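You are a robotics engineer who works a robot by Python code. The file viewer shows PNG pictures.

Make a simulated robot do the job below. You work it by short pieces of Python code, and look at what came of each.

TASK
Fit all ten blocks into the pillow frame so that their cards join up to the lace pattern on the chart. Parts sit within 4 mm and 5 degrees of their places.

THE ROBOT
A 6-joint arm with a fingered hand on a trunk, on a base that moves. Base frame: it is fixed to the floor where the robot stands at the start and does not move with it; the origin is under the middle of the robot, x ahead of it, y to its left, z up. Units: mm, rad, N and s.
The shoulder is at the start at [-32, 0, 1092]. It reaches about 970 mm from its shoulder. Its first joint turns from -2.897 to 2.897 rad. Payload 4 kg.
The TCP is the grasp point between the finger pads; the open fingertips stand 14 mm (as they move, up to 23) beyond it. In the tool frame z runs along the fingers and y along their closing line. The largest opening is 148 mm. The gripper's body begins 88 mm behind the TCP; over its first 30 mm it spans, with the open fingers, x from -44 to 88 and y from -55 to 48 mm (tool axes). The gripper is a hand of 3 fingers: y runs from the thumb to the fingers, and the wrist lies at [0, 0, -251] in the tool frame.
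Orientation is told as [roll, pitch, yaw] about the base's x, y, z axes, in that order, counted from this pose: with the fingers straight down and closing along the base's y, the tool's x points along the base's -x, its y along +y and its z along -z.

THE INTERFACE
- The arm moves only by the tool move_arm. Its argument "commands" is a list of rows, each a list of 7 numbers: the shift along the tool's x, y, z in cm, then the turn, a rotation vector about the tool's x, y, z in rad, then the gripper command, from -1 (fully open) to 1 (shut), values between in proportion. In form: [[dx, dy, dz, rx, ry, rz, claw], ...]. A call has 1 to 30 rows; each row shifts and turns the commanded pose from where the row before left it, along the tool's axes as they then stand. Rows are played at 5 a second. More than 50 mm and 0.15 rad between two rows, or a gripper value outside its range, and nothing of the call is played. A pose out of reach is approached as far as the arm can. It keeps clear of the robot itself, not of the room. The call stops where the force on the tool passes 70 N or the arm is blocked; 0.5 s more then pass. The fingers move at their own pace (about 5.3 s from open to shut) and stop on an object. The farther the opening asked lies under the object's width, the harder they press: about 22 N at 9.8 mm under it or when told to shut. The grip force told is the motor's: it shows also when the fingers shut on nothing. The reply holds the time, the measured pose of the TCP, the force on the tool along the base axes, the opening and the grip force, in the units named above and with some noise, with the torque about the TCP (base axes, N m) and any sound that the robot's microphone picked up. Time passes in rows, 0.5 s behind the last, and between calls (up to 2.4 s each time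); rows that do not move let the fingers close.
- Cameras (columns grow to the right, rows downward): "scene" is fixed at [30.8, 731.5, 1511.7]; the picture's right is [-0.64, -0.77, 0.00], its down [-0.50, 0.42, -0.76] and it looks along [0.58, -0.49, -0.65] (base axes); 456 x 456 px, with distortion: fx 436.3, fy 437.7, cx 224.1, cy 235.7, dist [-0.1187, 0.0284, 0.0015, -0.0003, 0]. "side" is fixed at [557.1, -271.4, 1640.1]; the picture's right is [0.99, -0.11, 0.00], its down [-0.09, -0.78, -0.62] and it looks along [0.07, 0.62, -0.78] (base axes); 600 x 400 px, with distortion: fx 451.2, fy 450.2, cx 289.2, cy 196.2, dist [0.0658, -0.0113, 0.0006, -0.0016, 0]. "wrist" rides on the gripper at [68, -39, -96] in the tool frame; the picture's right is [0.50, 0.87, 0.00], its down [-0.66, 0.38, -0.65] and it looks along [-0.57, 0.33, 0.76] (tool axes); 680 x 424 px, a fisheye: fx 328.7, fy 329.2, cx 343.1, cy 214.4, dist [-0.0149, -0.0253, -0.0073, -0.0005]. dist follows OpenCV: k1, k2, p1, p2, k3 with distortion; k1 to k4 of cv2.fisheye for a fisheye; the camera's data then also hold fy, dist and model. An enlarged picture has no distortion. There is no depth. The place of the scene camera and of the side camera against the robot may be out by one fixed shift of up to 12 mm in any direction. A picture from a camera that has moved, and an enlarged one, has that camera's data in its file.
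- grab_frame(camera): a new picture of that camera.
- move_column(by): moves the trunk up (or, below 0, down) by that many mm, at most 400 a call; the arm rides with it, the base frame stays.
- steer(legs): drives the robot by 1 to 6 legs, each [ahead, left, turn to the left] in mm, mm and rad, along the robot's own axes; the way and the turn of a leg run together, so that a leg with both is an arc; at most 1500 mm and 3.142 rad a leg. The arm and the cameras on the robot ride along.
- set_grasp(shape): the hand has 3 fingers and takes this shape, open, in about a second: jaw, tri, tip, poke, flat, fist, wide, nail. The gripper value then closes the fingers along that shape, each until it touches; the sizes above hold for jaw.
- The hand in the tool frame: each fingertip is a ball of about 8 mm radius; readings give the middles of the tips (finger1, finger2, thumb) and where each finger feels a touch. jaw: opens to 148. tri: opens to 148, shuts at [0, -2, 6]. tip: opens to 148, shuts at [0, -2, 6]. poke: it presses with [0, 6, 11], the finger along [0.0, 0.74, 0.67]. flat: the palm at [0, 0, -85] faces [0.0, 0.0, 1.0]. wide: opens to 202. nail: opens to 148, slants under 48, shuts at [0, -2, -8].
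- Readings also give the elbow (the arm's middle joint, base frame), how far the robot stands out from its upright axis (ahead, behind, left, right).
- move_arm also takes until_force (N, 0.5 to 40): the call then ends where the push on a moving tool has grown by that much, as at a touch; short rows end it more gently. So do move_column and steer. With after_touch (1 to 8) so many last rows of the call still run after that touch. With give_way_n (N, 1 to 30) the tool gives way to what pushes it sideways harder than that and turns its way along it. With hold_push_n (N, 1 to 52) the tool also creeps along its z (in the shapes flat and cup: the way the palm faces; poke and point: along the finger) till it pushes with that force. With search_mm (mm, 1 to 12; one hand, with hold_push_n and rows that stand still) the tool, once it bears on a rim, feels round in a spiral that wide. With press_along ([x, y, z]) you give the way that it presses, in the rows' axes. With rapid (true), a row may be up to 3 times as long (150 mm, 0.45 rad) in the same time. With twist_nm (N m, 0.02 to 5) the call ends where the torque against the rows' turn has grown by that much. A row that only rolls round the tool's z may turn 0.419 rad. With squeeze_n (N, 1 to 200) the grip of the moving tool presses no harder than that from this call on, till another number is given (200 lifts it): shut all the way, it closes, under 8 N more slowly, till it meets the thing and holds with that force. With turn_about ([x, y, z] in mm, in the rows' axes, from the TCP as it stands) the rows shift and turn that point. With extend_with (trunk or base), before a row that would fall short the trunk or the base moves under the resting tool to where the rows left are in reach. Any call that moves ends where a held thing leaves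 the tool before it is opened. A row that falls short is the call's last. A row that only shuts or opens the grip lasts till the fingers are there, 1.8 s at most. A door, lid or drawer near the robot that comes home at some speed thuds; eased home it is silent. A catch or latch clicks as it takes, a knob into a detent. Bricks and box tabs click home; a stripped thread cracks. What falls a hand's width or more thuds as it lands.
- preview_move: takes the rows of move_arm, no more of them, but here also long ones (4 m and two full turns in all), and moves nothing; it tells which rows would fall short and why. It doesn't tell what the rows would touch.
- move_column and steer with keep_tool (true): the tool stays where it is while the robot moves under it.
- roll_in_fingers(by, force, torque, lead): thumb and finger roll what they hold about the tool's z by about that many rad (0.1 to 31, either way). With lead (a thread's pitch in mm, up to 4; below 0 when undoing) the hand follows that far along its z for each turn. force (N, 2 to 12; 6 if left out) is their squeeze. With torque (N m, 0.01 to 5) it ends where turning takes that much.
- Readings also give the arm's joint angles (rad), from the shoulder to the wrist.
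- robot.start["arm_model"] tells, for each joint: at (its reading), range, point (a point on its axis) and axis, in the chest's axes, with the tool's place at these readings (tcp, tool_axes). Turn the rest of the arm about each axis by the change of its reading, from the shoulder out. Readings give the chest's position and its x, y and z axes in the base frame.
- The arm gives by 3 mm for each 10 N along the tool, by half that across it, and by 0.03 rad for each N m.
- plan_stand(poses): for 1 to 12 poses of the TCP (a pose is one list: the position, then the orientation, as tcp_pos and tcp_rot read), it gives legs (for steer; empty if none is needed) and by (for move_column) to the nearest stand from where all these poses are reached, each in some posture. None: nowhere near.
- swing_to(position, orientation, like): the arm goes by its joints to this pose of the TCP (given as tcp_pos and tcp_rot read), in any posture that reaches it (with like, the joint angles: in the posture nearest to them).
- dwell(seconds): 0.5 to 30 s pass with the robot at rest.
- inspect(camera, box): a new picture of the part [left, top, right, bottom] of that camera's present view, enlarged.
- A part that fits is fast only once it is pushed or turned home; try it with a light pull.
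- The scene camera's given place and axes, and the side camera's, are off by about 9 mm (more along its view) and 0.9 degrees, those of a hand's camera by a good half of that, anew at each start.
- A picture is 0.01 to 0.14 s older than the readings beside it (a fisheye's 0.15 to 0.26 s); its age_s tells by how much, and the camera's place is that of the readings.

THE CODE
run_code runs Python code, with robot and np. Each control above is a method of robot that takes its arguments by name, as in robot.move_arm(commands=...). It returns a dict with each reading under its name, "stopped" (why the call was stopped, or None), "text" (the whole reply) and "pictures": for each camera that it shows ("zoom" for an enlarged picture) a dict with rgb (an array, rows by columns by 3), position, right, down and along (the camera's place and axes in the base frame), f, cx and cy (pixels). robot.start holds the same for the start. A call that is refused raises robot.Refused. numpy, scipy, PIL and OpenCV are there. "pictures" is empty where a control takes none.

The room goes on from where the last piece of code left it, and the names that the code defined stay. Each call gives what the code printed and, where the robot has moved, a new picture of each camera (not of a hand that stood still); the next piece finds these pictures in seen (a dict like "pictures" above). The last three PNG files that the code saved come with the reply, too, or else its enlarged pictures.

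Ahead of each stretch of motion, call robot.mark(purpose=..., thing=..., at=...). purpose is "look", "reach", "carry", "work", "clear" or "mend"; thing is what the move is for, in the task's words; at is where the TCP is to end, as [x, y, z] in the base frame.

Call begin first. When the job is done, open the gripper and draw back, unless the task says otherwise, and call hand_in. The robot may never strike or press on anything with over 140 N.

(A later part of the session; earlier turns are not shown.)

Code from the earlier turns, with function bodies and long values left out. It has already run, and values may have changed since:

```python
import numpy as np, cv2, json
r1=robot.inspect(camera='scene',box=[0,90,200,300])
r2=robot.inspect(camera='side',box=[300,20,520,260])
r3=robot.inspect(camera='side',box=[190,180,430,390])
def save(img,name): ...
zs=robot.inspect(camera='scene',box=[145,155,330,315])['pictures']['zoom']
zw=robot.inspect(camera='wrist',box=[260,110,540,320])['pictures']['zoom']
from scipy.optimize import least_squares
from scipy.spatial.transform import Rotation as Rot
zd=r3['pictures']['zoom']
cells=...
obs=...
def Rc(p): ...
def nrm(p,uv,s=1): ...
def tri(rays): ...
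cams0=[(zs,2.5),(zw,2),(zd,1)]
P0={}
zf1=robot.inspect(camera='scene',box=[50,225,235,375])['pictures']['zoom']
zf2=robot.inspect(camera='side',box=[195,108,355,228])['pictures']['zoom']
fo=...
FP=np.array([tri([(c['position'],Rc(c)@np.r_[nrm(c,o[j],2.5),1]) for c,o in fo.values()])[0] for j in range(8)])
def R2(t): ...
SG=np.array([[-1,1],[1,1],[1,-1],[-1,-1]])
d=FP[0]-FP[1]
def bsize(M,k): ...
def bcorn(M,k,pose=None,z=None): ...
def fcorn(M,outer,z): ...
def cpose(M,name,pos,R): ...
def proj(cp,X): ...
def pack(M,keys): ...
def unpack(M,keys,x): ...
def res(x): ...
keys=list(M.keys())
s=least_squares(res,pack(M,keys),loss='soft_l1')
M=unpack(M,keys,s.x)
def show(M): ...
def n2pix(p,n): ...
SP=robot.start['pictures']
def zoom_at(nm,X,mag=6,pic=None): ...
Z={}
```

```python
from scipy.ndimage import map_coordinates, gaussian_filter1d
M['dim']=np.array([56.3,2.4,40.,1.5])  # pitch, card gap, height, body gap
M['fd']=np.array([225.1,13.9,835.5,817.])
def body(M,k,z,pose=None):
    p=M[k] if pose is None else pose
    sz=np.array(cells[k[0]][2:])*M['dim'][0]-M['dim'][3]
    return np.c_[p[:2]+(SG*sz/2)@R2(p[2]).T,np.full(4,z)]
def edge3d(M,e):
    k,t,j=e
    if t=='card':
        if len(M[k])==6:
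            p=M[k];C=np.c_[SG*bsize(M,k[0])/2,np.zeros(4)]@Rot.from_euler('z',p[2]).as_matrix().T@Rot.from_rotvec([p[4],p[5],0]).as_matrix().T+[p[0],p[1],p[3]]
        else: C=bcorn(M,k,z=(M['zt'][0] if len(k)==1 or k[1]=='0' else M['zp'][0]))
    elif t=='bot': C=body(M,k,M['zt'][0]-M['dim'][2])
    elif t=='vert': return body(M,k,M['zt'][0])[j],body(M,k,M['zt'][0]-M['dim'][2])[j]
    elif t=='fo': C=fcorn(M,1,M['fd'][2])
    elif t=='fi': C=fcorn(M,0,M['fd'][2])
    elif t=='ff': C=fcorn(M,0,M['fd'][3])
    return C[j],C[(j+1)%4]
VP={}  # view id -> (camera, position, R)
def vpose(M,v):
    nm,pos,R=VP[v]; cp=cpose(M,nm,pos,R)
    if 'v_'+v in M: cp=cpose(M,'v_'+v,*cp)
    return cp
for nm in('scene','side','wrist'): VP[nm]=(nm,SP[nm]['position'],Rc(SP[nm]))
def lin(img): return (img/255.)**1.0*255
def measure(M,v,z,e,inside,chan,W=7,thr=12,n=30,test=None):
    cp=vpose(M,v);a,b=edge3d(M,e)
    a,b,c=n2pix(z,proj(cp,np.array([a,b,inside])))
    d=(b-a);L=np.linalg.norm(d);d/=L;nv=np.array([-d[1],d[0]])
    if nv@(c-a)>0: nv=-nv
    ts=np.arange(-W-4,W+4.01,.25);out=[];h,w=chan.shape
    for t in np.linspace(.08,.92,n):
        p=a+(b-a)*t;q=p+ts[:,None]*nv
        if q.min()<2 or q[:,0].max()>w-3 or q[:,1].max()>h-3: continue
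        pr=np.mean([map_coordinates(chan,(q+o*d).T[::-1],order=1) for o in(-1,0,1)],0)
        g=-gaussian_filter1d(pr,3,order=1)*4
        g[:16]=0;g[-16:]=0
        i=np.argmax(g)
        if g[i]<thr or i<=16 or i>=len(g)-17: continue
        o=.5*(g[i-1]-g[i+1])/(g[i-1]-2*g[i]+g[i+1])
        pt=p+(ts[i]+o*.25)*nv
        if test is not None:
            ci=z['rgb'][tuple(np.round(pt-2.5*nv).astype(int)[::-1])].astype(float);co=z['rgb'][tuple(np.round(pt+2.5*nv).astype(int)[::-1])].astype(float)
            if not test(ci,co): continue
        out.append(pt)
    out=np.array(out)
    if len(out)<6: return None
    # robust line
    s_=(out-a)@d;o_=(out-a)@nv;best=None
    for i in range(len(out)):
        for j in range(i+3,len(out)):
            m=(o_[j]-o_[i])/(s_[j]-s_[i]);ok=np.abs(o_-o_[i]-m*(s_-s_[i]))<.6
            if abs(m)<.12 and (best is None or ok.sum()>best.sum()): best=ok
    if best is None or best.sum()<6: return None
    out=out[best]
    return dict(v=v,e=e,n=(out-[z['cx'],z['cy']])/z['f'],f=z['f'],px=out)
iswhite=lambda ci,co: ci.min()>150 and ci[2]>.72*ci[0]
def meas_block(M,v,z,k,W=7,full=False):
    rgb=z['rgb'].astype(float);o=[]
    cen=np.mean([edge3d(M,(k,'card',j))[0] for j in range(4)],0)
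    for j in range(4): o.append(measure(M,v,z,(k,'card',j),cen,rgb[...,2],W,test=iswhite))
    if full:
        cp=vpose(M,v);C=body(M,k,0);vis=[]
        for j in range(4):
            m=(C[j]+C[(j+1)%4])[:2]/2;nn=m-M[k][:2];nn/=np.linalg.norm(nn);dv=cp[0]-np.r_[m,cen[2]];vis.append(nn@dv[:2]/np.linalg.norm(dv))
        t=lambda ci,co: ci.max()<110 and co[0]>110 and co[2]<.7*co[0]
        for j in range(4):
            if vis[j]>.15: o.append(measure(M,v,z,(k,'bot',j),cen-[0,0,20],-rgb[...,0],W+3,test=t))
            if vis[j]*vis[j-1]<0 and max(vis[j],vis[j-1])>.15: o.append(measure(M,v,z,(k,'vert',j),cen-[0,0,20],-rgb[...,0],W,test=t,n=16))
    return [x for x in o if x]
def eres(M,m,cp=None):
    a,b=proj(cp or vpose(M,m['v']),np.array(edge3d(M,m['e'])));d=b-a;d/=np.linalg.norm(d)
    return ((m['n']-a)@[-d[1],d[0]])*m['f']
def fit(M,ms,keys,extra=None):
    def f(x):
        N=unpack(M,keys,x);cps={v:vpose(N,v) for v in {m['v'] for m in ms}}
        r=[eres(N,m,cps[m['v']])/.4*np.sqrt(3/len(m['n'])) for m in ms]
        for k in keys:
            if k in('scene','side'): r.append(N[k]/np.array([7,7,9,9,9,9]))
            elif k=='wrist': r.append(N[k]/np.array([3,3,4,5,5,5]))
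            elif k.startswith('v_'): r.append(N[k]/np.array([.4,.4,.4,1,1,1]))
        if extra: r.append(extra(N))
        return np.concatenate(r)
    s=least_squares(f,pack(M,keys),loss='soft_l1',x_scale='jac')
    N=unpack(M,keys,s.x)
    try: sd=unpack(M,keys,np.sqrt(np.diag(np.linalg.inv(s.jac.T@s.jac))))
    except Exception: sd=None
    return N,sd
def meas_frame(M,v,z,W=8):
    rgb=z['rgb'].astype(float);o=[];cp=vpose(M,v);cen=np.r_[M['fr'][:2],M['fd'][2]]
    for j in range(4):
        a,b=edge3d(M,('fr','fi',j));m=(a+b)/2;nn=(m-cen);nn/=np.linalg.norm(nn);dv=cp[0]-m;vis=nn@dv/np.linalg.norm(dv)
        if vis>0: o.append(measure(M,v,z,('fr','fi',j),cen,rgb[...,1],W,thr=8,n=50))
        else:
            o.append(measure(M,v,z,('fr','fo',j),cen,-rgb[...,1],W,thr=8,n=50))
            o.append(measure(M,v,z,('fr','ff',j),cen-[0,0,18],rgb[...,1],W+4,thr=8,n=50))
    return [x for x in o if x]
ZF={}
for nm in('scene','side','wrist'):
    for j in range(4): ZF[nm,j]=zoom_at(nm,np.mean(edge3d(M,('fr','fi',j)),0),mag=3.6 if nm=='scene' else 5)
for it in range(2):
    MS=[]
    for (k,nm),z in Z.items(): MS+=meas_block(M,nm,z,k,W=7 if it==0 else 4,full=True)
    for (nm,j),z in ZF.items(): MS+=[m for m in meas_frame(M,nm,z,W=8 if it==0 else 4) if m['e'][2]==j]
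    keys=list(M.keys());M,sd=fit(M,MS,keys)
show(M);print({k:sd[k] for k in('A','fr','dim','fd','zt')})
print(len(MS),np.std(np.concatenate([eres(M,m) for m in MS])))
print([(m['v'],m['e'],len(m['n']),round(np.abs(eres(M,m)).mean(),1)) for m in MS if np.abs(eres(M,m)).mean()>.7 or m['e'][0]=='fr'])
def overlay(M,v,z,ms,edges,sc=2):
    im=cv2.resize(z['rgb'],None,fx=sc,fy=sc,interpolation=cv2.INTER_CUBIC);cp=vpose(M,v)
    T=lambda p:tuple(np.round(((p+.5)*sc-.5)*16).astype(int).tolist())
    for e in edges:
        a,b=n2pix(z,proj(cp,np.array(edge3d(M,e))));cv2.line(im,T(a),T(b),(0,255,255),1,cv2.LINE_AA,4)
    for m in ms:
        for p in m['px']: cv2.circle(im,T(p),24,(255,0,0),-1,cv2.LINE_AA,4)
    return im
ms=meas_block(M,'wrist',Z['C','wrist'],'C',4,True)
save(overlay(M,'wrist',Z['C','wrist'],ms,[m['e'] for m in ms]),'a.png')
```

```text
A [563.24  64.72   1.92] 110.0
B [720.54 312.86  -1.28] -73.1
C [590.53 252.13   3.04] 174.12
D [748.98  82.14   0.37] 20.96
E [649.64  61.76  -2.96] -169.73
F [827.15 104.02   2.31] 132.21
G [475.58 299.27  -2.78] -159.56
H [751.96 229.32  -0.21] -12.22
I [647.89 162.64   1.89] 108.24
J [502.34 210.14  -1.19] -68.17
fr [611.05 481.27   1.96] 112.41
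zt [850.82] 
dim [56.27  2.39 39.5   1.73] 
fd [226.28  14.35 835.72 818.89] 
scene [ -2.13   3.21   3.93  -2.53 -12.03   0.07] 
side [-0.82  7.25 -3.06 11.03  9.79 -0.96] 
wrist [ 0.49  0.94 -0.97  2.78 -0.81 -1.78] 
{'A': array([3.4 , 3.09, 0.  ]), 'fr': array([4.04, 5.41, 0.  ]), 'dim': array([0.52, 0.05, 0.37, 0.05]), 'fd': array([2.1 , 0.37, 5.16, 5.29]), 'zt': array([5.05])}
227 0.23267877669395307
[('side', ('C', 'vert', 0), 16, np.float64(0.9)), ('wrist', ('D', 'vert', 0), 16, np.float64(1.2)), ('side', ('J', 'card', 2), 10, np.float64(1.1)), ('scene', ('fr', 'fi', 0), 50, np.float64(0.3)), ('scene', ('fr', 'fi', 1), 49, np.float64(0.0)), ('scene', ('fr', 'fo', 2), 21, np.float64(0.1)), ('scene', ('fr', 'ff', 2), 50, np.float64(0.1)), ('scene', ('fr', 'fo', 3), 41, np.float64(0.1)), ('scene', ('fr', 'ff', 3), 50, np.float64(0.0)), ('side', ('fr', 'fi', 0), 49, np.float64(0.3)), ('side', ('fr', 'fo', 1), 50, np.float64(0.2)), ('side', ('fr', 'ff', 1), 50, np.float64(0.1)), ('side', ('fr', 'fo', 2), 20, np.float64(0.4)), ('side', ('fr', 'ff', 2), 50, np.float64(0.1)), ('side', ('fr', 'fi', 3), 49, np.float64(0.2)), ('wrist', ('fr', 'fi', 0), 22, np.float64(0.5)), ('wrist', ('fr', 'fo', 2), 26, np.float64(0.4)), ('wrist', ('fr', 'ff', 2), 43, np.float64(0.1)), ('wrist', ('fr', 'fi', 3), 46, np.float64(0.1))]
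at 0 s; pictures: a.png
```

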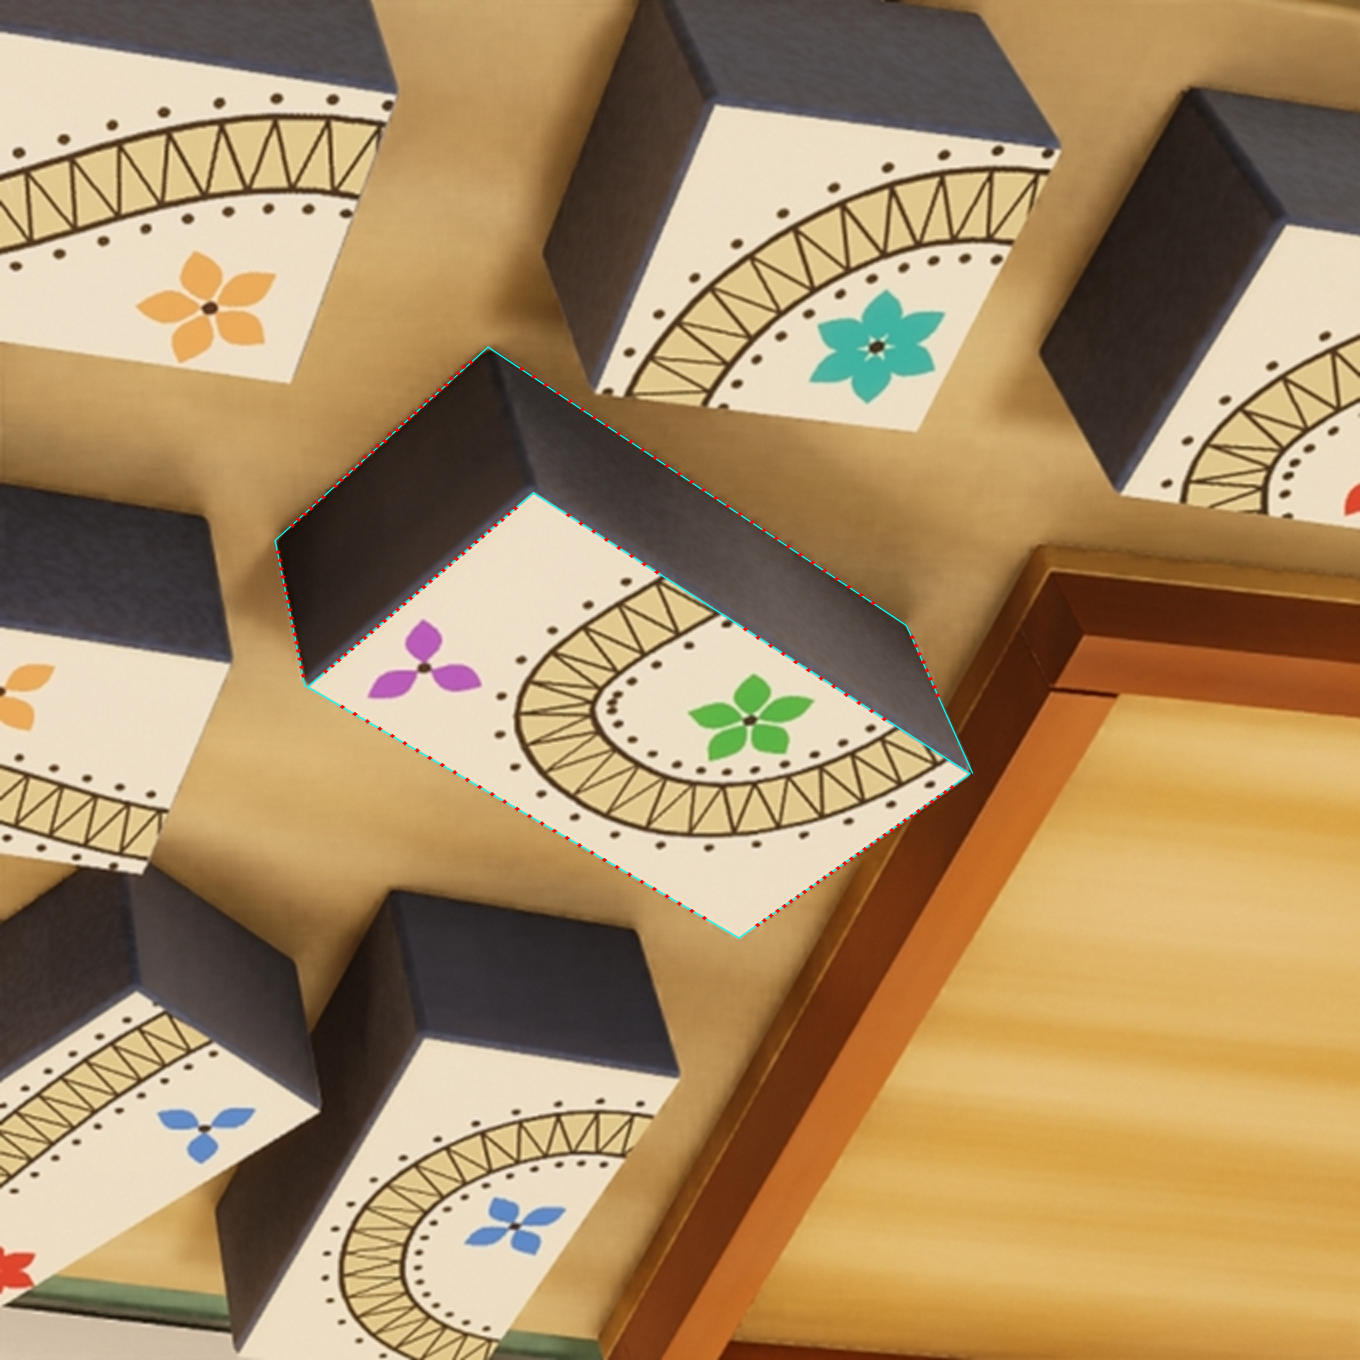

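```python
h1=robot.inspect(camera='scene',box=[325,35,450,160])['pictures']['zoom']
h2=robot.inspect(camera='side',box=[20,230,260,400])['pictures']['zoom']
save(cv2.resize(h1['rgb'],None,fx=2,fy=2,interpolation=cv2.INTER_CUBIC),'a.png')
save(cv2.resize(h2['rgb'],None,fx=2,fy=2,interpolation=cv2.INTER_CUBIC),'b.png')
# top-down view of the table from the scene camera
def ortho(M,v,p,z,x0,x1,y0,y1,s):
    xs=np.arange(x1,x0,-1/s);ys=np.arange(y1,y0,-1/s);X,Y=np.meshgrid(xs,ys,indexing='ij')
    uv=n2pix(p,proj(vpose(M,v),np.c_[X.ravel(),Y.ravel(),np.full(X.size,z)])).reshape(*X.shape,2).astype(np.float32)
    return cv2.remap(p['rgb'],uv[...,0],uv[...,1],cv2.INTER_CUBIC)
o=ortho(M,'scene',SP['scene'],805,0,1100,-400,900,.7)
for x in range(0,1101,100): cv2.line(o,(0,int((1100-x)*.7)),(2000,int((1100-x)*.7)),(0,0,255),1);cv2.putText(o,str(x),(2,int((1100-x)*.7)-2),0,.4,(255,255,255))
for y in range(-400,901,100): cv2.line(o,(int((900-y)*.7),0),(int((900-y)*.7),2000),(0,0,255),1);cv2.putText(o,str(y),(int((900-y)*.7),12),0,.4,(255,255,255))
save(o,'c.png')
```

```text
at 0 s; pictures: a.png, b.png, c.png
```

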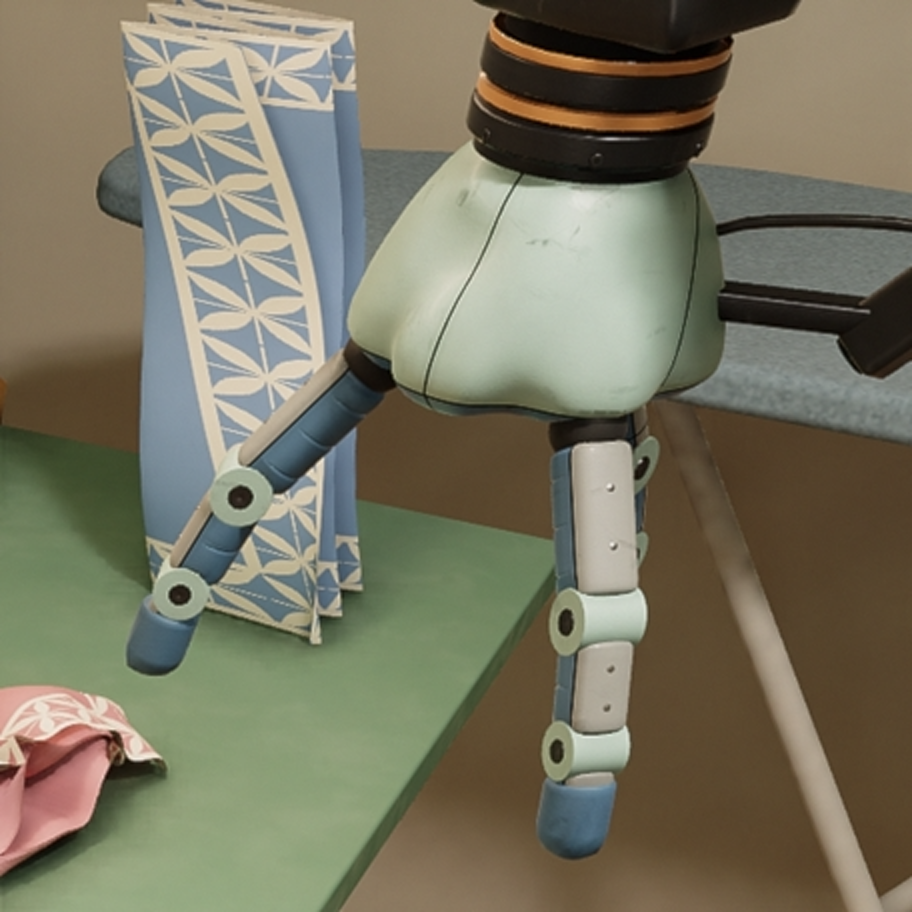

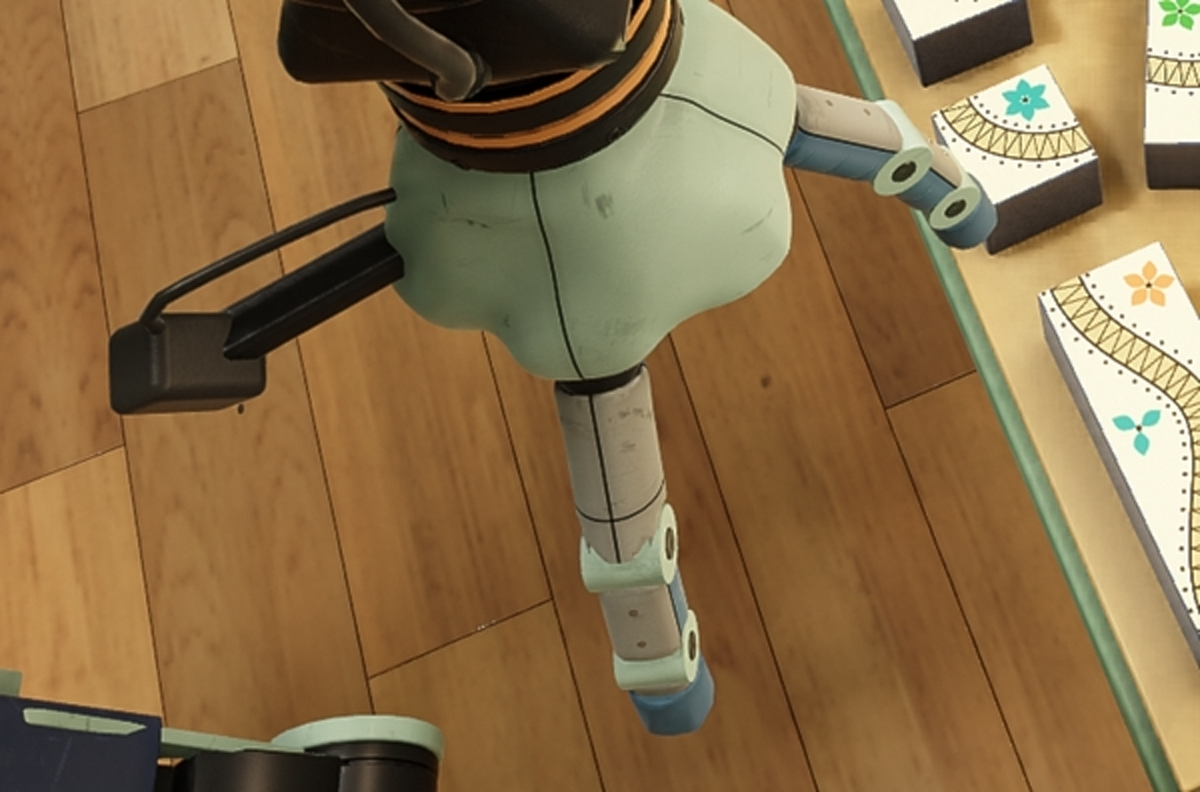

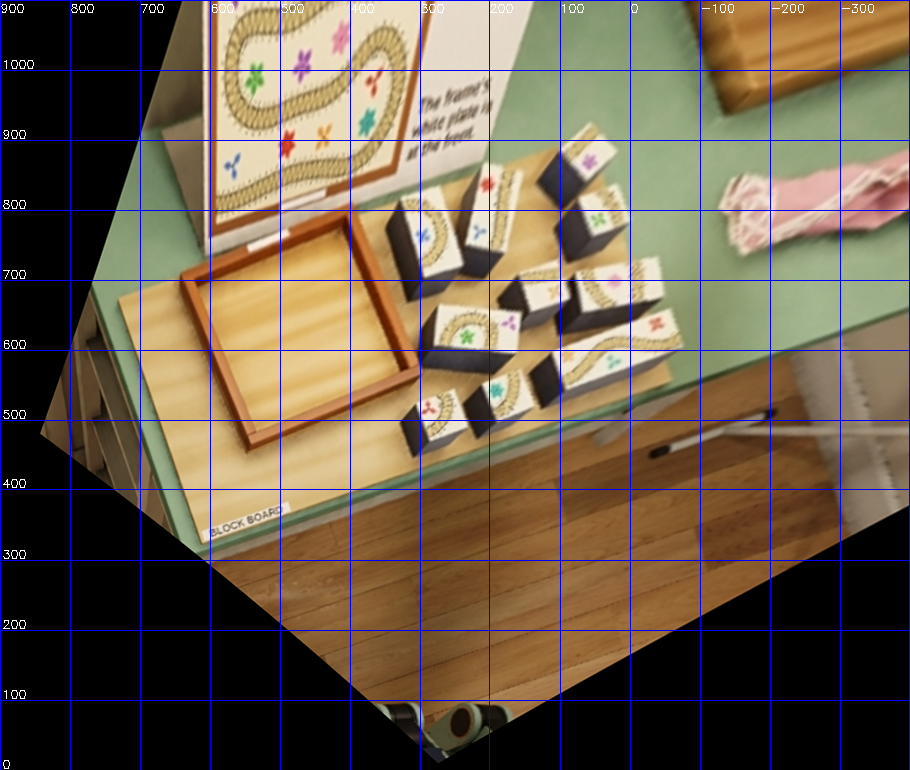

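```python
def target(M,k):
    c,r,w,h=cells[k];p=M['fr'];l=np.array([c+w/2-2,2-r-h/2])*M['dim'][0]
    return np.r_[p[:2]+R2(p[2])@l,p[2]]
def half(k): return (np.array(cells[k][2:])*M['dim'][0]-1.5)/2
def dbox(q,pose,hs):
    l=np.abs((q-pose[:2])@R2(pose[2]))-hs
    return np.linalg.norm(np.maximum(l,0))+min(l.max(),0)
def grasp_geom(k,side,off=None,lat=0):
    # side: direction of thumb in block frame (0:+X,1:+Y,2:-X,3:-Y). returns tcp in block frame, radii (thumb, fingers)
    hs=half(k);a=hs[side%2]+8;b=hs[1-side%2]+8;t=np.array([np.cos(side*np.pi/2),np.sin(side*np.pi/2)])
    if b>a+1: rf=rt=2*a/1.5;o=a-rt
    else:
        rf=b/.866
        o=(a-rf) if a>b+1 else 2.
        if off is not None:o=off
        rt=a-o
    return t*o+np.array([-t[1],t[0]])*lat,rt,rf
def tips(pose,k,side,r=None,**kw):
    g,rt,rf=grasp_geom(k,side,**kw);c=pose[:2]+R2(pose[2])@g;th=pose[2]+side*np.pi/2
    rs=[rt,rf,rf] if r is None else [r]*3
    return c,th+np.pi/2,[c+rr*np.array([np.cos(th+i*2*np.pi/3),np.sin(th+i*2*np.pi/3)]) for i,rr in enumerate(rs)]
wrap=lambda a:(a+np.pi)%(2*np.pi)-np.pi
for k in cells:
    for side in range(4):
        g,rt,rf=grasp_geom(k,side)
        c,yaw,T=tips(M[k],k,side,r=max(rt,rf)+6)
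        cl={j:round(min(dbox(q,M[j],half(j)) for q in T)-8) for j in cells if j!=k}
        c2,y2,_=tips(target(M,k),k,side)
        print(k,side,'r',round(rt),round(rf),'yaw',round(np.degrees(wrap(yaw))),'->',round(np.degrees(wrap(y2))),{j:v for j,v in cl.items() if v<14})
poses=[[*M[k][:2],z,0,0,-1.] for k in 'FAG' for z in(845,930)]+[[*target(M,k)[:2],z,0,0,-1.] for k in 'JHB' for z in(850,930)]
print(robot.plan_stand(poses=[[float(x) for x in p] for p in poses]))
h1=robot.inspect(camera='scene',box=[340,340,456,456])['pictures']['zoom']
h2=robot.inspect(camera='side',box=[0,280,180,400])['pictures']['zoom']
```

```text
A 0 r 41 41 yaw -160 -> -158 {}
A 1 r 47 47 yaw -70 -> -68 {'E': 3}
A 2 r 41 41 yaw 20 -> 22 {'E': 4}
A 3 r 47 47 yaw 110 -> 112 {'E': 8}
B 0 r 47 47 yaw 17 -> -158 {'H': 3}
B 1 r 41 41 yaw 107 -> -68 {'H': 4}
B 2 r 47 47 yaw -163 -> 22 {'H': 6}
B 3 r 41 41 yaw -73 -> 112 {'H': 5}
C 0 r 47 47 yaw -96 -> -158 {'I': 10}
C 1 r 41 41 yaw -6 -> -68 {}
C 2 r 47 47 yaw 84 -> 22 {'J': 7}
C 3 r 41 41 yaw 174 -> 112 {}
D 0 r 33 41 yaw 111 -> -158 {'F': -8}
D 1 r 33 41 yaw -159 -> -68 {'F': 7}
D 2 r 33 41 yaw -69 -> 22 {}
D 3 r 33 41 yaw 21 -> 112 {'F': 6}
E 0 r 47 47 yaw -80 -> -158 {'A': 4}
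E 1 r 41 41 yaw 10 -> -68 {'A': 5}
E 2 r 47 47 yaw 100 -> 22 {'A': -1}
E 3 r 41 41 yaw -170 -> 112 {'A': 5, 'I': -8}
F 0 r 33 41 yaw -138 -> -158 {}
F 1 r 33 41 yaw -48 -> -68 {'D': 0}
F 2 r 33 41 yaw 42 -> 22 {'D': 0}
F 3 r 33 41 yaw 132 -> 112 {'D': 11}
G 0 r 33 41 yaw -70 -> -158 {}
G 1 r 33 41 yaw 20 -> -68 {'J': 8}
G 2 r 33 41 yaw 110 -> 22 {}
G 3 r 33 41 yaw -160 -> 112 {}
H 0 r 41 41 yaw 78 -> -158 {}
H 1 r 47 47 yaw 168 -> -68 {}
H 2 r 41 41 yaw -102 -> 22 {}
H 3 r 47 47 yaw -12 -> 112 {'B': -2}
I 0 r 33 41 yaw -162 -> -158 {'C': 11, 'E': 9}
I 1 r 33 41 yaw -72 -> -68 {'E': 9}
I 2 r 33 41 yaw 18 -> 22 {'E': -12}
I 3 r 33 41 yaw 108 -> 112 {'C': -5, 'E': -7}
J 0 r 33 41 yaw 22 -> -158 {}
J 1 r 33 41 yaw 112 -> -68 {'C': 5}
J 2 r 33 41 yaw -158 -> 22 {'C': 2, 'G': 9}
J 3 r 33 41 yaw -68 -> 112 {}
{'stopped': None, 'text': 'legs: [[375.0, 150.0, 0.0], [0.0, 0.0, 0.262]]\nby: -200.0', 'legs': [[375.0, 150.0, 0.0], [0.0, 0.0, 0.262]], 'by': -200.0, 'pictures': {}}
at 0 s; pictures: scene, wrist, side, 055_zoom.png, 056_zoom.png
```

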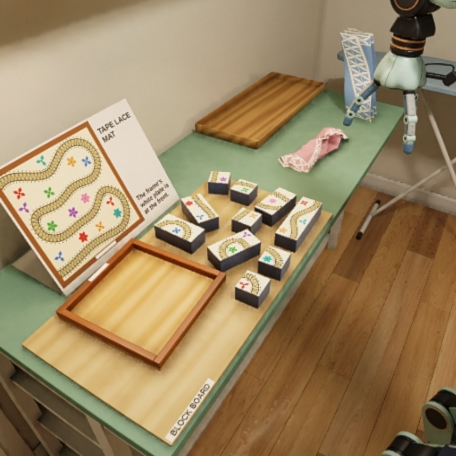

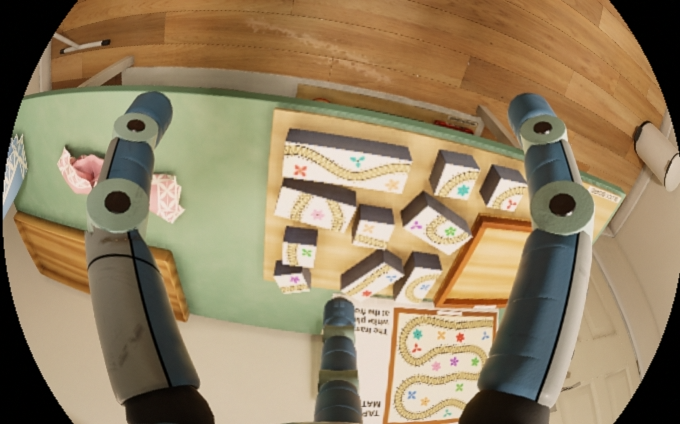

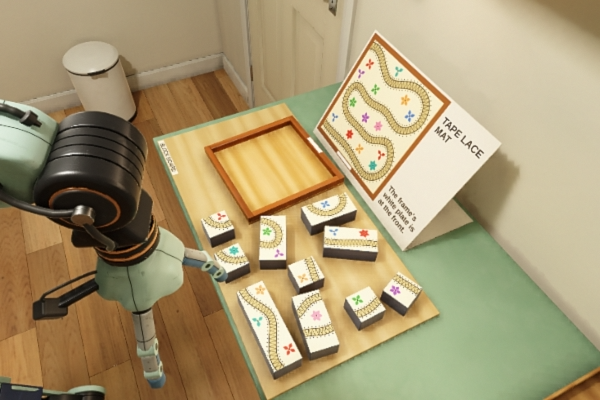

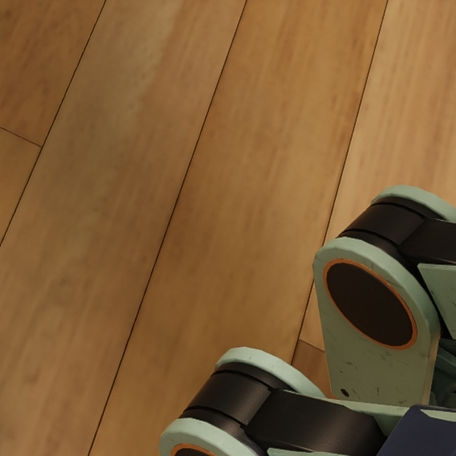

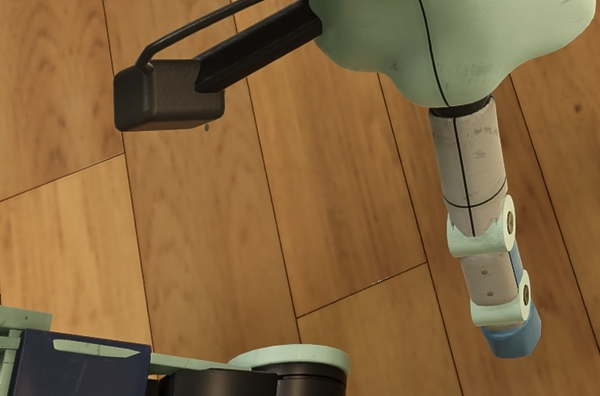

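```python
R0=np.diag([-1.,1,-1])
def Rt(rot): return Rot.from_euler('xyz',rot).as_matrix()@R0
def row(p0,Ra,p1,Rb,g): return [*(Ra.T@(np.array(p1)-p0)/10),*Rot.from_matrix(Ra.T@Rb).as_rotvec(),g]
st=robot.start
p0=np.array(st['tcp_pos']);Ra=Rt(st['tcp_rot'])
for x in (560,620,650,670,690):
    for z in (850,930):
        r=robot.preview_move(commands=[[float(v) for v in row(p0,Ra,[x,0,z],Rt([0,0,-1]),-1)]])
        print(x,z,r['text'])
for ps in ([poses[0]],[poses[6]],poses[:2]+poses[6:8]):
    print(np.array(ps)[:,:3],robot.plan_stand(poses=[[float(x) for x in p] for p in ps])['text'])
# chart corners
zc2=r2['pictures']['zoom'];zc1=r1['pictures']['zoom']
def ray(v,z,uv,s=1):
    cp=vpose(M,v);return cp[0],cp[1]@np.r_[nrm(z,uv,s),1]
for a,b in(((288,27),(451,203)),((404,241),(292,378)),((162,444),(143,183))):
    print(tri([ray('scene',zc1,a),ray('side',zc2,b)]))
print('knee',tri([ray('scene',h1,(255,360)),ray('side',h2,(295,352))]),tri([ray('scene',h1,(420,197)),ray('side',h2,(295,352))]))
```

```text
560 850 every row is in reach
fingertips at the last pose, as now bent (base frame): [[557.0, 81.0, 844.0], [633.0, -38.0, 845.0], [491.0, -45.0, 845.0]]
560 930 every row is in reach
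fingertips at the last pose, as now bent (base frame): [[557.0, 82.0, 924.0], [633.0, -38.0, 925.0], [491.0, -44.0, 925.0]]
620 850 every row is in reach
fingertips at the last pose, as now bent (base frame): [[617.0, 81.0, 845.0], [693.0, -38.0, 845.0], [551.0, -45.0, 845.0]]
620 930 every row is in reach
fingertips at the last pose, as now bent (base frame): [[617.0, 82.0, 925.0], [693.0, -38.0, 925.0], [551.0, -45.0, 925.0]]
650 850 every row is in reach
fingertips at the last pose, as now bent (base frame): [[647.0, 81.0, 844.0], [723.0, -38.0, 845.0], [581.0, -45.0, 845.0]]
650 930 every row is in reach
fingertips at the last pose, as now bent (base frame): [[647.0, 82.0, 924.0], [723.0, -38.0, 925.0], [581.0, -45.0, 925.0]]
670 850 every row is in reach
fingertips at the last pose, as now bent (base frame): [[667.0, 81.0, 844.0], [743.0, -38.0, 845.0], [601.0, -45.0, 845.0]]
670 930 every row is in reach
fingertips at the last pose, as now bent (base frame): [[667.0, 82.0, 924.0], [743.0, -38.0, 925.0], [601.0, -45.0, 925.0]]
690 850 every row is in reach
fingertips at the last pose, as now bent (base frame): [[687.0, 81.0, 844.0], [763.0, -38.0, 845.0], [621.0, -45.0, 845.0]]
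690 930 would fall short: row 1 (row 1: the arm is stretched; short by 5.0 mm and 0.017 rad; the last pose is in reach with the trunk moved by 50.0 mm; with extend_with the robot looks for a place from which the rows are in reach)
fingertips at the last pose, as now bent (base frame): [[687.0, 82.0, 924.0], [763.0, -38.0, 925.0], [621.0, -45.0, 925.0]]
[[827.15 104.02 845.  ]] legs: [[300.0, 0.0, 0.0]]
by: 0.0
[[656.91 591.47 850.  ]] legs: [[225.0, 300.0, 0.0]]
by: 0.0
[[827.15 104.02 845.  ]
 [827.15 104.02 930.  ]
 [656.91 591.47 850.  ]
 [656.91 591.47 930.  ]] legs: [[300.0, 225.0, 0.0]]
by: 0.0
(array([1008.14,  261.76, 1065.51]), [np.float64(1.2286597051403914), np.float64(1.2286597051406185)])
(array([869.29, 214.96, 807.2 ]), [np.float64(2.24320505417206), np.float64(2.243205054172157)])
(array([733.84, 606.95, 807.62]), [np.float64(0.21365051947209165), np.float64(0.21365051947218508)])
knee (array([118.89, 114.36, 482.13]), [np.float64(8.960385930616726), np.float64(8.960385930616619)]) (array([133.74,  55.57, 625.09]), [np.float64(47.04389315127187), np.float64(47.043893151271796)])
at 0 s; pictures: scene, wrist, side
```

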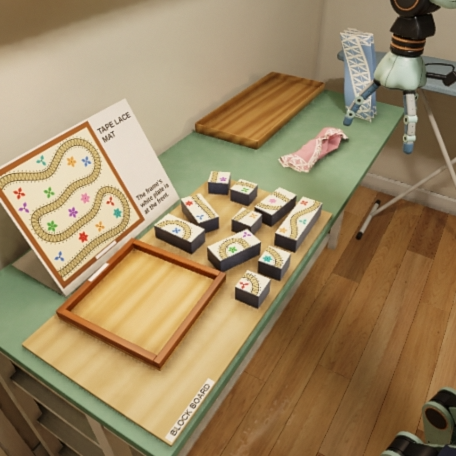

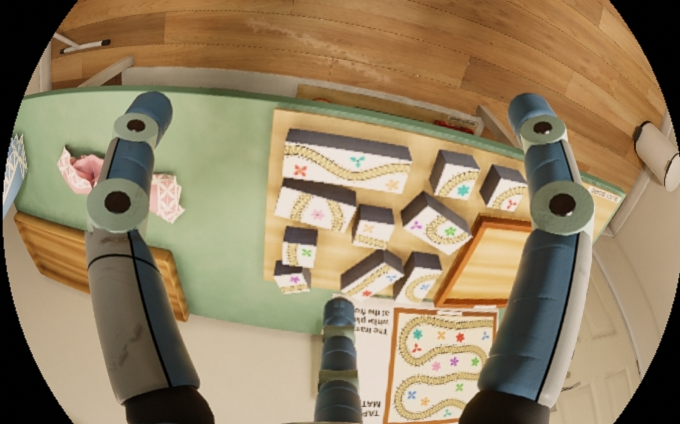

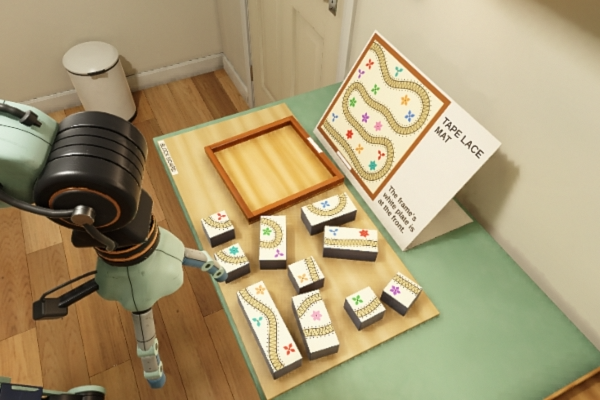

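```python
B0=np.array([200,195.]);hd=.33
ok=True
for nm,q,yaw in(('G',M['G'][:2],20),('J',M['J'][:2],22),('F',M['F'][:2],-48),('Jt',target(M,'J')[:2],-158)):
    for z in(840,930):
        l=R2(-hd)@(q-B0)
        t=robot.preview_move(commands=[[float(v) for v in row(p0,Ra,[*l,z],Rt([0,0,np.radians(yaw)-hd]),-1)]])['text'].split('\n')[0]
        print(nm,z,l,t);ok&=t.startswith('every')
if ok:
    leg=R2(-hd/2)@B0/np.sinc(hd/2/np.pi)
    robot.mark(purpose='reach',thing='the blocks and the pillow frame',at=[614,318,1116])
    last=robot.steer(legs=[[float(leg[0]),float(leg[1]),hd]]);print(last['text'])
```

```text
G 840 [294.5    9.35] every row is in reach
G 930 [294.5    9.35] every row is in reach
J 840 [290.93 -83.65] every row is in reach
J 930 [290.93 -83.65] every row is in reach
F 840 [ 563.83 -289.3 ] every row is in reach
F 930 [ 563.83 -289.3 ] every row is in reach
Jt 840 [560.73 227.02] every row is in reach
Jt 930 [560.73 227.02] every row is in reach
t: 2.3
tcp_pos: [609.6, 317.2, 1117.1]
tcp_rot: [0.001, 0.002, 0.334]
force: [-0.2, 1.2, -0.5]
moment: [0.0, 0.02, 0.0]
finger_gap: 147.8
grasp_force: 0.1
shape: jaw
fingertips: [[70.7, 41.3, 6.4], [-71.0, 40.7, 5.8], [-0.5, -82.2, 6.3]]
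joint angles: [0.042, 0.08, 0.0, 1.67, 0.007, 1.232, -1.614]
elbow: [286.4, 217.2, 1448.1]
trunk travel left (down, up): [-244.0, 73.0]
robot x, y, heading: [195.6, 190.7, 0.34]
stands out: [515.0, 295.0, 347.0, 260.0]
chest position: [138.2, 171.3, 1097.4]
chest axes: [[0.9328, 0.3237, -0.1583], [-0.3279, 0.9447, -0.0002], [0.1495, 0.0521, 0.9874]]
at 2 s; pictures: scene, wrist, side
```

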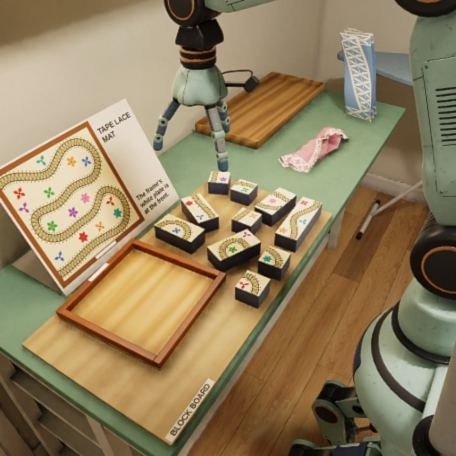

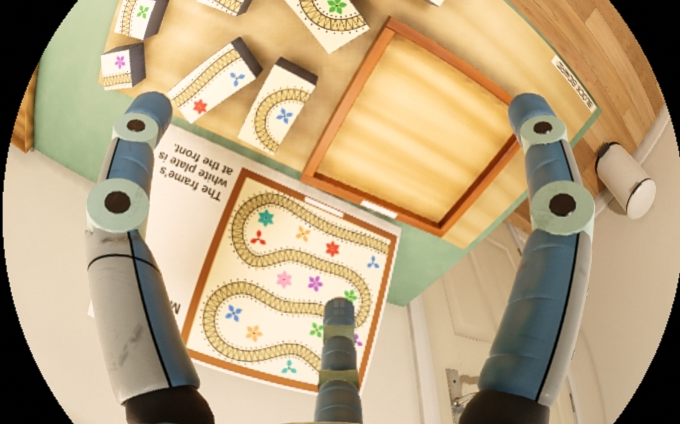

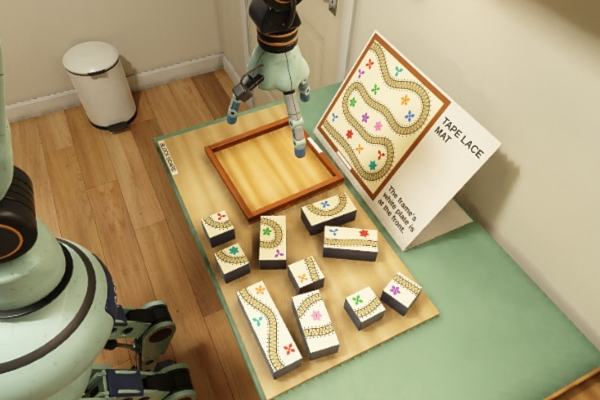

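```python
g=[robot.grab_frame(camera='wrist') for i in range(3)]
for x in g: print(x['pictures']['wrist']['position'],np.round(x['pictures']['wrist']['right'],4).tolist(),[k for k in x.keys()])
wp=g[-1]['pictures']['wrist']
def newview(v):
    wp=robot.grab_frame(camera='wrist')['pictures']['wrist']
    VP[v]=('wrist',wp['position'],Rc(wp));M['v_'+v]=np.zeros(6);return wp
def inview(wp,v,X,m=25):
    cp=vpose(M,v);Y=(X-cp[0])@cp[1]
    if Y[2]<.55*np.linalg.norm(Y): return False
    uv=n2pix(wp,proj(cp,X))[0];return m<uv[0]<680-m and m<uv[1]<424-m
def zoom_pts(nm,v,pic,X,pad=14,minw=110):
    uv=n2pix(pic,proj(vpose(M,v),X));h,w=pic['rgb'].shape[:2]
    lo=uv.min(0)-pad;hi=uv.max(0)+pad;c=(lo+hi)/2;s=np.maximum(hi-lo,minw)/2
    b=[int(max(0,c[0]-s[0])),int(max(0,c[1]-s[1])),int(min(w,c[0]+s[0])),int(min(h,c[1]+s[1]))]
    return robot.inspect(camera=nm,box=b)['pictures']['zoom']
wp=newview('w1');ZZ={}
for k in 'BHFDC':
    if inview(wp,'w1',np.r_[M[k][:2],M['zt']],5): ZZ[k]=zoom_pts('wrist','w1',wp,bcorn(M,k))
for j in range(4): ZZ[j]=zoom_pts('wrist','w1',wp,np.array(edge3d(M,('fr','fi',j))))
print({k:z['f'] for k,z in ZZ.items()})
allE=lambda ks:[(k,'card',j) for k in ks for j in range(4)]
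frE=[('fr',t,j) for t in('fi','fo') for j in range(4)]
save(overlay(M,'w1',ZZ['B'],[],allE('BHC')+frE,1),'a.png');save(overlay(M,'w1',ZZ[2],[],allE('BHC')+frE,1),'b.png')
```

```text
[ 558.3  256.9 1213.7] [-0.7554, 0.6552, -0.0006] ['stopped', 'text', 'taken', 'pictures']
[ 558.3  256.9 1213.7] [-0.7554, 0.6552, -0.0006] ['stopped', 'text', 'taken', 'pictures']
[ 558.3  256.9 1213.7] [-0.7554, 0.6552, -0.0006] ['stopped', 'text', 'taken', 'pictures']
{'B': 1516.0, 'H': 1210.8, 'F': 372.7, 'D': 418.6, 0: 904.3, 1: 1362.6, 2: 1367.5, 3: 1068.1}
at 2 s; pictures: a.png, b.png
```

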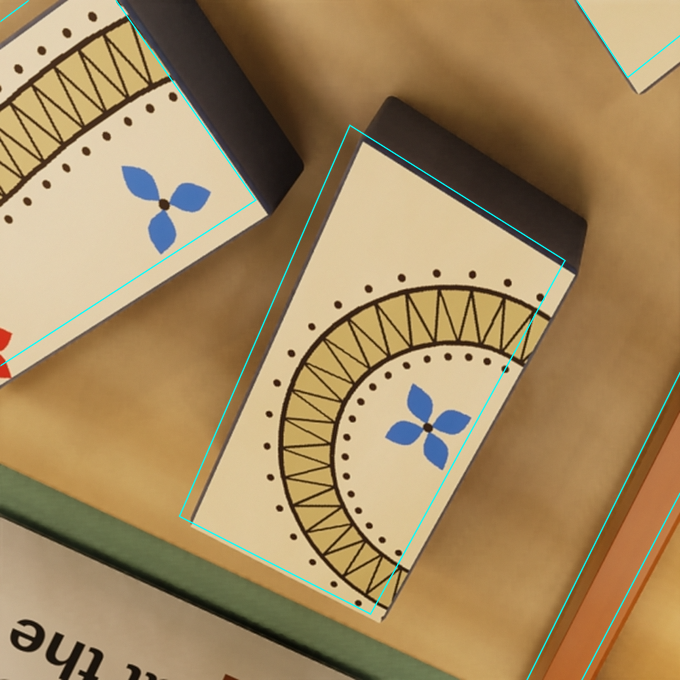

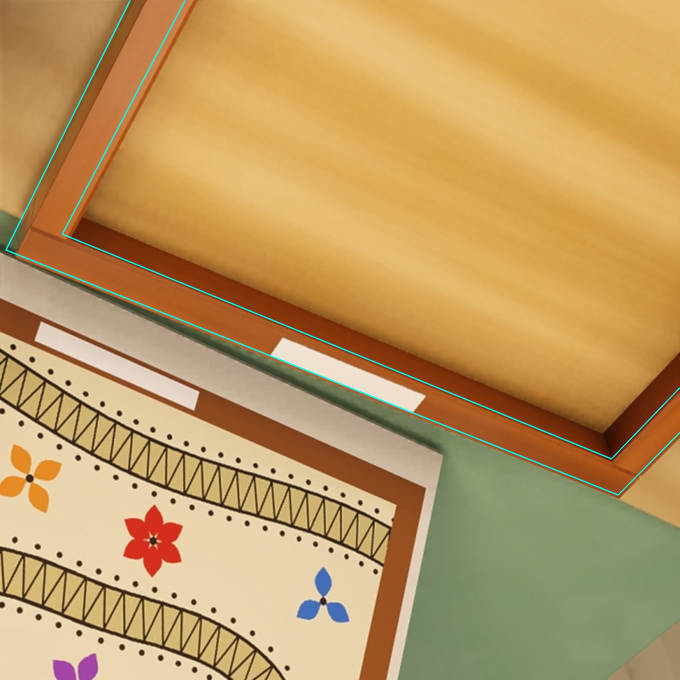

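```python
import time
def compress(m):
    if 'n2' not in m:
        n=m['n'];c=n.mean(0);u=np.linalg.svd(n-c)[2][0];s=np.std((n-c)@u);m['n2']=np.array([c-u*s,c+u*s])
    return m['n2']
VS={}
def fit(M,ms,keys,extra=None):
    N2=np.array([compress(m) for m in ms]);F=np.array([m['f']*min(1,np.sqrt(len(m['n'])/20)) for m in ms])
    vs=sorted({m['v'] for m in ms});es=sorted({m['e'] for m in ms})
    vi=np.array([vs.index(m['v']) for m in ms]);ei=np.array([es.index(m['e']) for m in ms]);cache={}
    def ce(N,e):
        key=(e,N[e[0]].tobytes(),N['dim'].tobytes(),N['fd'].tobytes(),N['zt'].tobytes(),N['zp'].tobytes())
        if key not in cache: cache[key]=np.array(edge3d(N,e))
        return cache[key]
    def cv(N,v):
        key=(v,N[VP[v][0]].tobytes(),N['v_'+v].tobytes() if 'v_'+v in N else 0)
        if key not in cache: cache[key]=vpose(N,v)
        return cache[key]
    def f(x):
        N=unpack(M,keys,x);cps=[cv(N,v) for v in vs]
        E=np.array([ce(N,e) for e in es])[ei];P=np.array([c[0] for c in cps])[vi];R=np.array([c[1] for c in cps])[vi]
        Y=(E-P[:,None])@R;Y=Y[...,:2]/Y[...,2:];d=Y[:,1]-Y[:,0];d/=np.linalg.norm(d,axis=1)[:,None];q=N2-Y[:,:1]
        r=[((q[...,1]*d[:,None,0]-q[...,0]*d[:,None,1])*F[:,None]/.35).ravel()]
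        for k in keys:
            if k in('scene','side'): r.append(N[k]/np.array([8,8,10,10,10,10]))
            elif k=='wrist': r.append(N[k]/np.array([3,3,4,6,6,6]))
            elif k.startswith('v_'): r.append(N[k]/VS.get(k,np.array([.35,.35,.35,1,1,1])))
        r[0]=np.sign(r[0])*np.sqrt(2*(np.sqrt(1+r[0]**2)-1))
        if extra: r.append(extra(N))
        return np.concatenate(r)
    s=least_squares(f,pack(M,keys),x_scale='jac',max_nfev=40)
    N=unpack(M,keys,s.x)
    try: sd=unpack(M,keys,np.sqrt(np.diag(np.linalg.inv(s.jac.T@s.jac))))
    except Exception: sd=None
    return N,sd
M['zp']=np.array([858.])
M['v_wrist']=np.zeros(6);VS['v_wrist']=np.array([1.5,1.5,1.5,2,2,2])
t0=time.time()
for W in(22,6,4):
    new=[]
    for k in 'BH': new+=meas_block(M,'w1',ZZ[k],k,W)
    if W<10:
        for j in range(4): new+=[m for m in meas_frame(M,'w1',ZZ[j],W) if m['e'][2]==j]
    keys=[k for k in M if k!='zp'];M,sd=fit(M,MS+new,keys)
print([(m['e'],len(m['n']),round(float(eres(M,m).mean()),1)) for m in new],time.time()-t0)
MS+=new;show(M);print({k:sd[k] for k in('H','fr','dim','zt','wrist')})
```

```text
[(('B', 'card', 1), 16, 0.2), (('B', 'card', 2), 15, 0.0), (('B', 'card', 3), 7, 0.1), (('H', 'card', 0), 29, 0.2), (('H', 'card', 1), 20, -0.1), (('H', 'card', 2), 30, -0.0), (('H', 'card', 3), 19, 0.1), (('fr', 'fi', 0), 44, 0.1), (('fr', 'fo', 1), 39, -0.1), (('fr', 'ff', 1), 45, 0.0), (('fr', 'fo', 2), 24, 0.2), (('fr', 'ff', 2), 50, -0.0), (('fr', 'fi', 3), 50, 0.1)] 1.5275354385375977
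A [563.71  66.51   1.92] 110.09
B [722.39 317.68  -1.28] -73.06
C [591.03 256.04   3.04] 174.17
D [751.52  84.4    0.37] 21.07
E [651.1   63.65  -2.96] -169.64
F [830.53 106.62   2.31] 132.27
G [474.73 303.54  -2.78] -159.46
H [754.3  233.19  -0.21] -12.17
I [649.17 165.65   1.89] 108.35
J [501.9  213.45  -1.19] -68.09
fr [611.39 487.8    1.96] 112.49
zt [846.38] 
dim [56.9   2.43 39.94  1.76] 
fd [228.44  14.86 830.87 814.3 ] 
scene [ -4.44   7.82  -5.78  -2.46 -13.19  -0.95] 
side [ 0.53  5.98 -7.7  10.95  8.65 -2.03] 
wrist [ 0.29 -0.5  -1.92  0.02  1.75 -3.75] 
v_w1 [-0.06 -0.02 -0.03 -0.68  0.45 -0.31] 
zp [858.] 
v_wrist [ 1.11  0.2   0.37  2.72 -1.59  0.84] 
{'H': array([3.37, 3.05, 0.  ]), 'fr': array([2.96, 2.89, 0.  ]), 'dim': array([0.26, 0.05, 0.19, 0.06]), 'zt': array([3.73]), 'wrist': array([2.68, 2.58, 3.32, 1.19, 2.33, 2.58])}
at 2 s; pictures: none, as the robot has not moved
```

```python
def gval(r): return float(np.clip(1-(2*r-16)/74,-1,1))
def trap(t,a=.25):
    t=np.clip(t,0,1);v=1/(1-a)
    return np.where(t<a,v*t*t/(2*a),np.where(t>1-a,1-v*(1-t)**2/(2*a),v*(t-a/2)))
cmd=dict(p=np.array(last['tcp_pos'],float),rot=np.array(last['tcp_rot'],float),g=-1.)
LOG=[]
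def play(path,quiet=False,**kw):
    # path: list of (p, rot, g), absolute commanded poses
    global last
    rows=[];p,R=cmd['p'],Rt(cmd['rot'])
    for q,rot,g in path:
        Rb=Rt(rot);rows.append([float(v) for v in row(p,R,q,Rb,g)]);p,R=np.array(q,float),Rb
    pv=robot.preview_move(commands=rows)['text']
    if not pv.startswith('every'): raise RuntimeError(pv)
    last=robot.move_arm(commands=rows,**kw);LOG.append(last)
    cmd.update(p=p,rot=np.array(path[-1][1],float),g=path[-1][2])
    if last['stopped']:
        cmd['p']=np.array(last['tcp_pos'],float);print('STOPPED',last['stopped'])
    print('\n'.join(l for l in last['text'].split('\n') if not l.startswith(('elbow','trunk','stands','chest axes','shape'))))
    print('meas-cmd',np.array(last['tcp_pos'])-cmd['p'],wrap(np.array(last['tcp_rot'])-cmd['rot'])*1000)
    return last
def reach_path(p1,yaw1,g1,n=None):
    p0=cmd['p'];r0=cmd['rot'];r1=np.array([0,0,yaw1]);p1=np.array(p1,float)
    n=n or int(np.ceil(max(abs(yaw1-r0[2])/.147/.8,np.linalg.norm(p1-p0)/35/.7,5)))
    out=[]
    for i in range(1,n+1):
        t=i/n;p=p0+(p1-p0)*np.array([trap(t/.9,.35)]*2+[trap(t,.35)])
        out.append((p,r0+(r1-r0)*trap(t,.2),g1))
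    return out
c,yaw,_=tips(M['H'],'H',2);yaw=wrap(yaw)
robot.mark(purpose='reach',thing='block with the blue and red flowers',at=[float(c[0]),float(c[1]),float(M['zt'][0]-3)])
play(reach_path([*c,M['zt'][0]+60],yaw,gval(50)));
```

```text
t: 6.5
tcp_pos: [732.9, 237.0, 907.0]
tcp_rot: [0.001, 0.002, -1.785]
force: [-0.6, 0.5, -0.3]
moment: [0.02, 0.0, 0.0]
finger_gap: 84.5
grasp_force: 0.0
fingertips: [[42.7, 25.2, 6.1], [-43.4, 25.3, 6.6], [-1.1, -50.2, 5.9]]
joint angles: [0.243, 0.574, 0.0, 1.527, 0.052, 0.887, 0.276]
joints allow a turn about the tool's z of: [2.618, -3.142]
robot x, y, heading: [195.9, 191.1, 0.341]
chest position: [138.2, 171.3, 1097.4]
meas-cmd [ 1.01 -1.02  0.62] [ 1.    2.   -1.84]
at 7 s; pictures: scene, wrist, side
```

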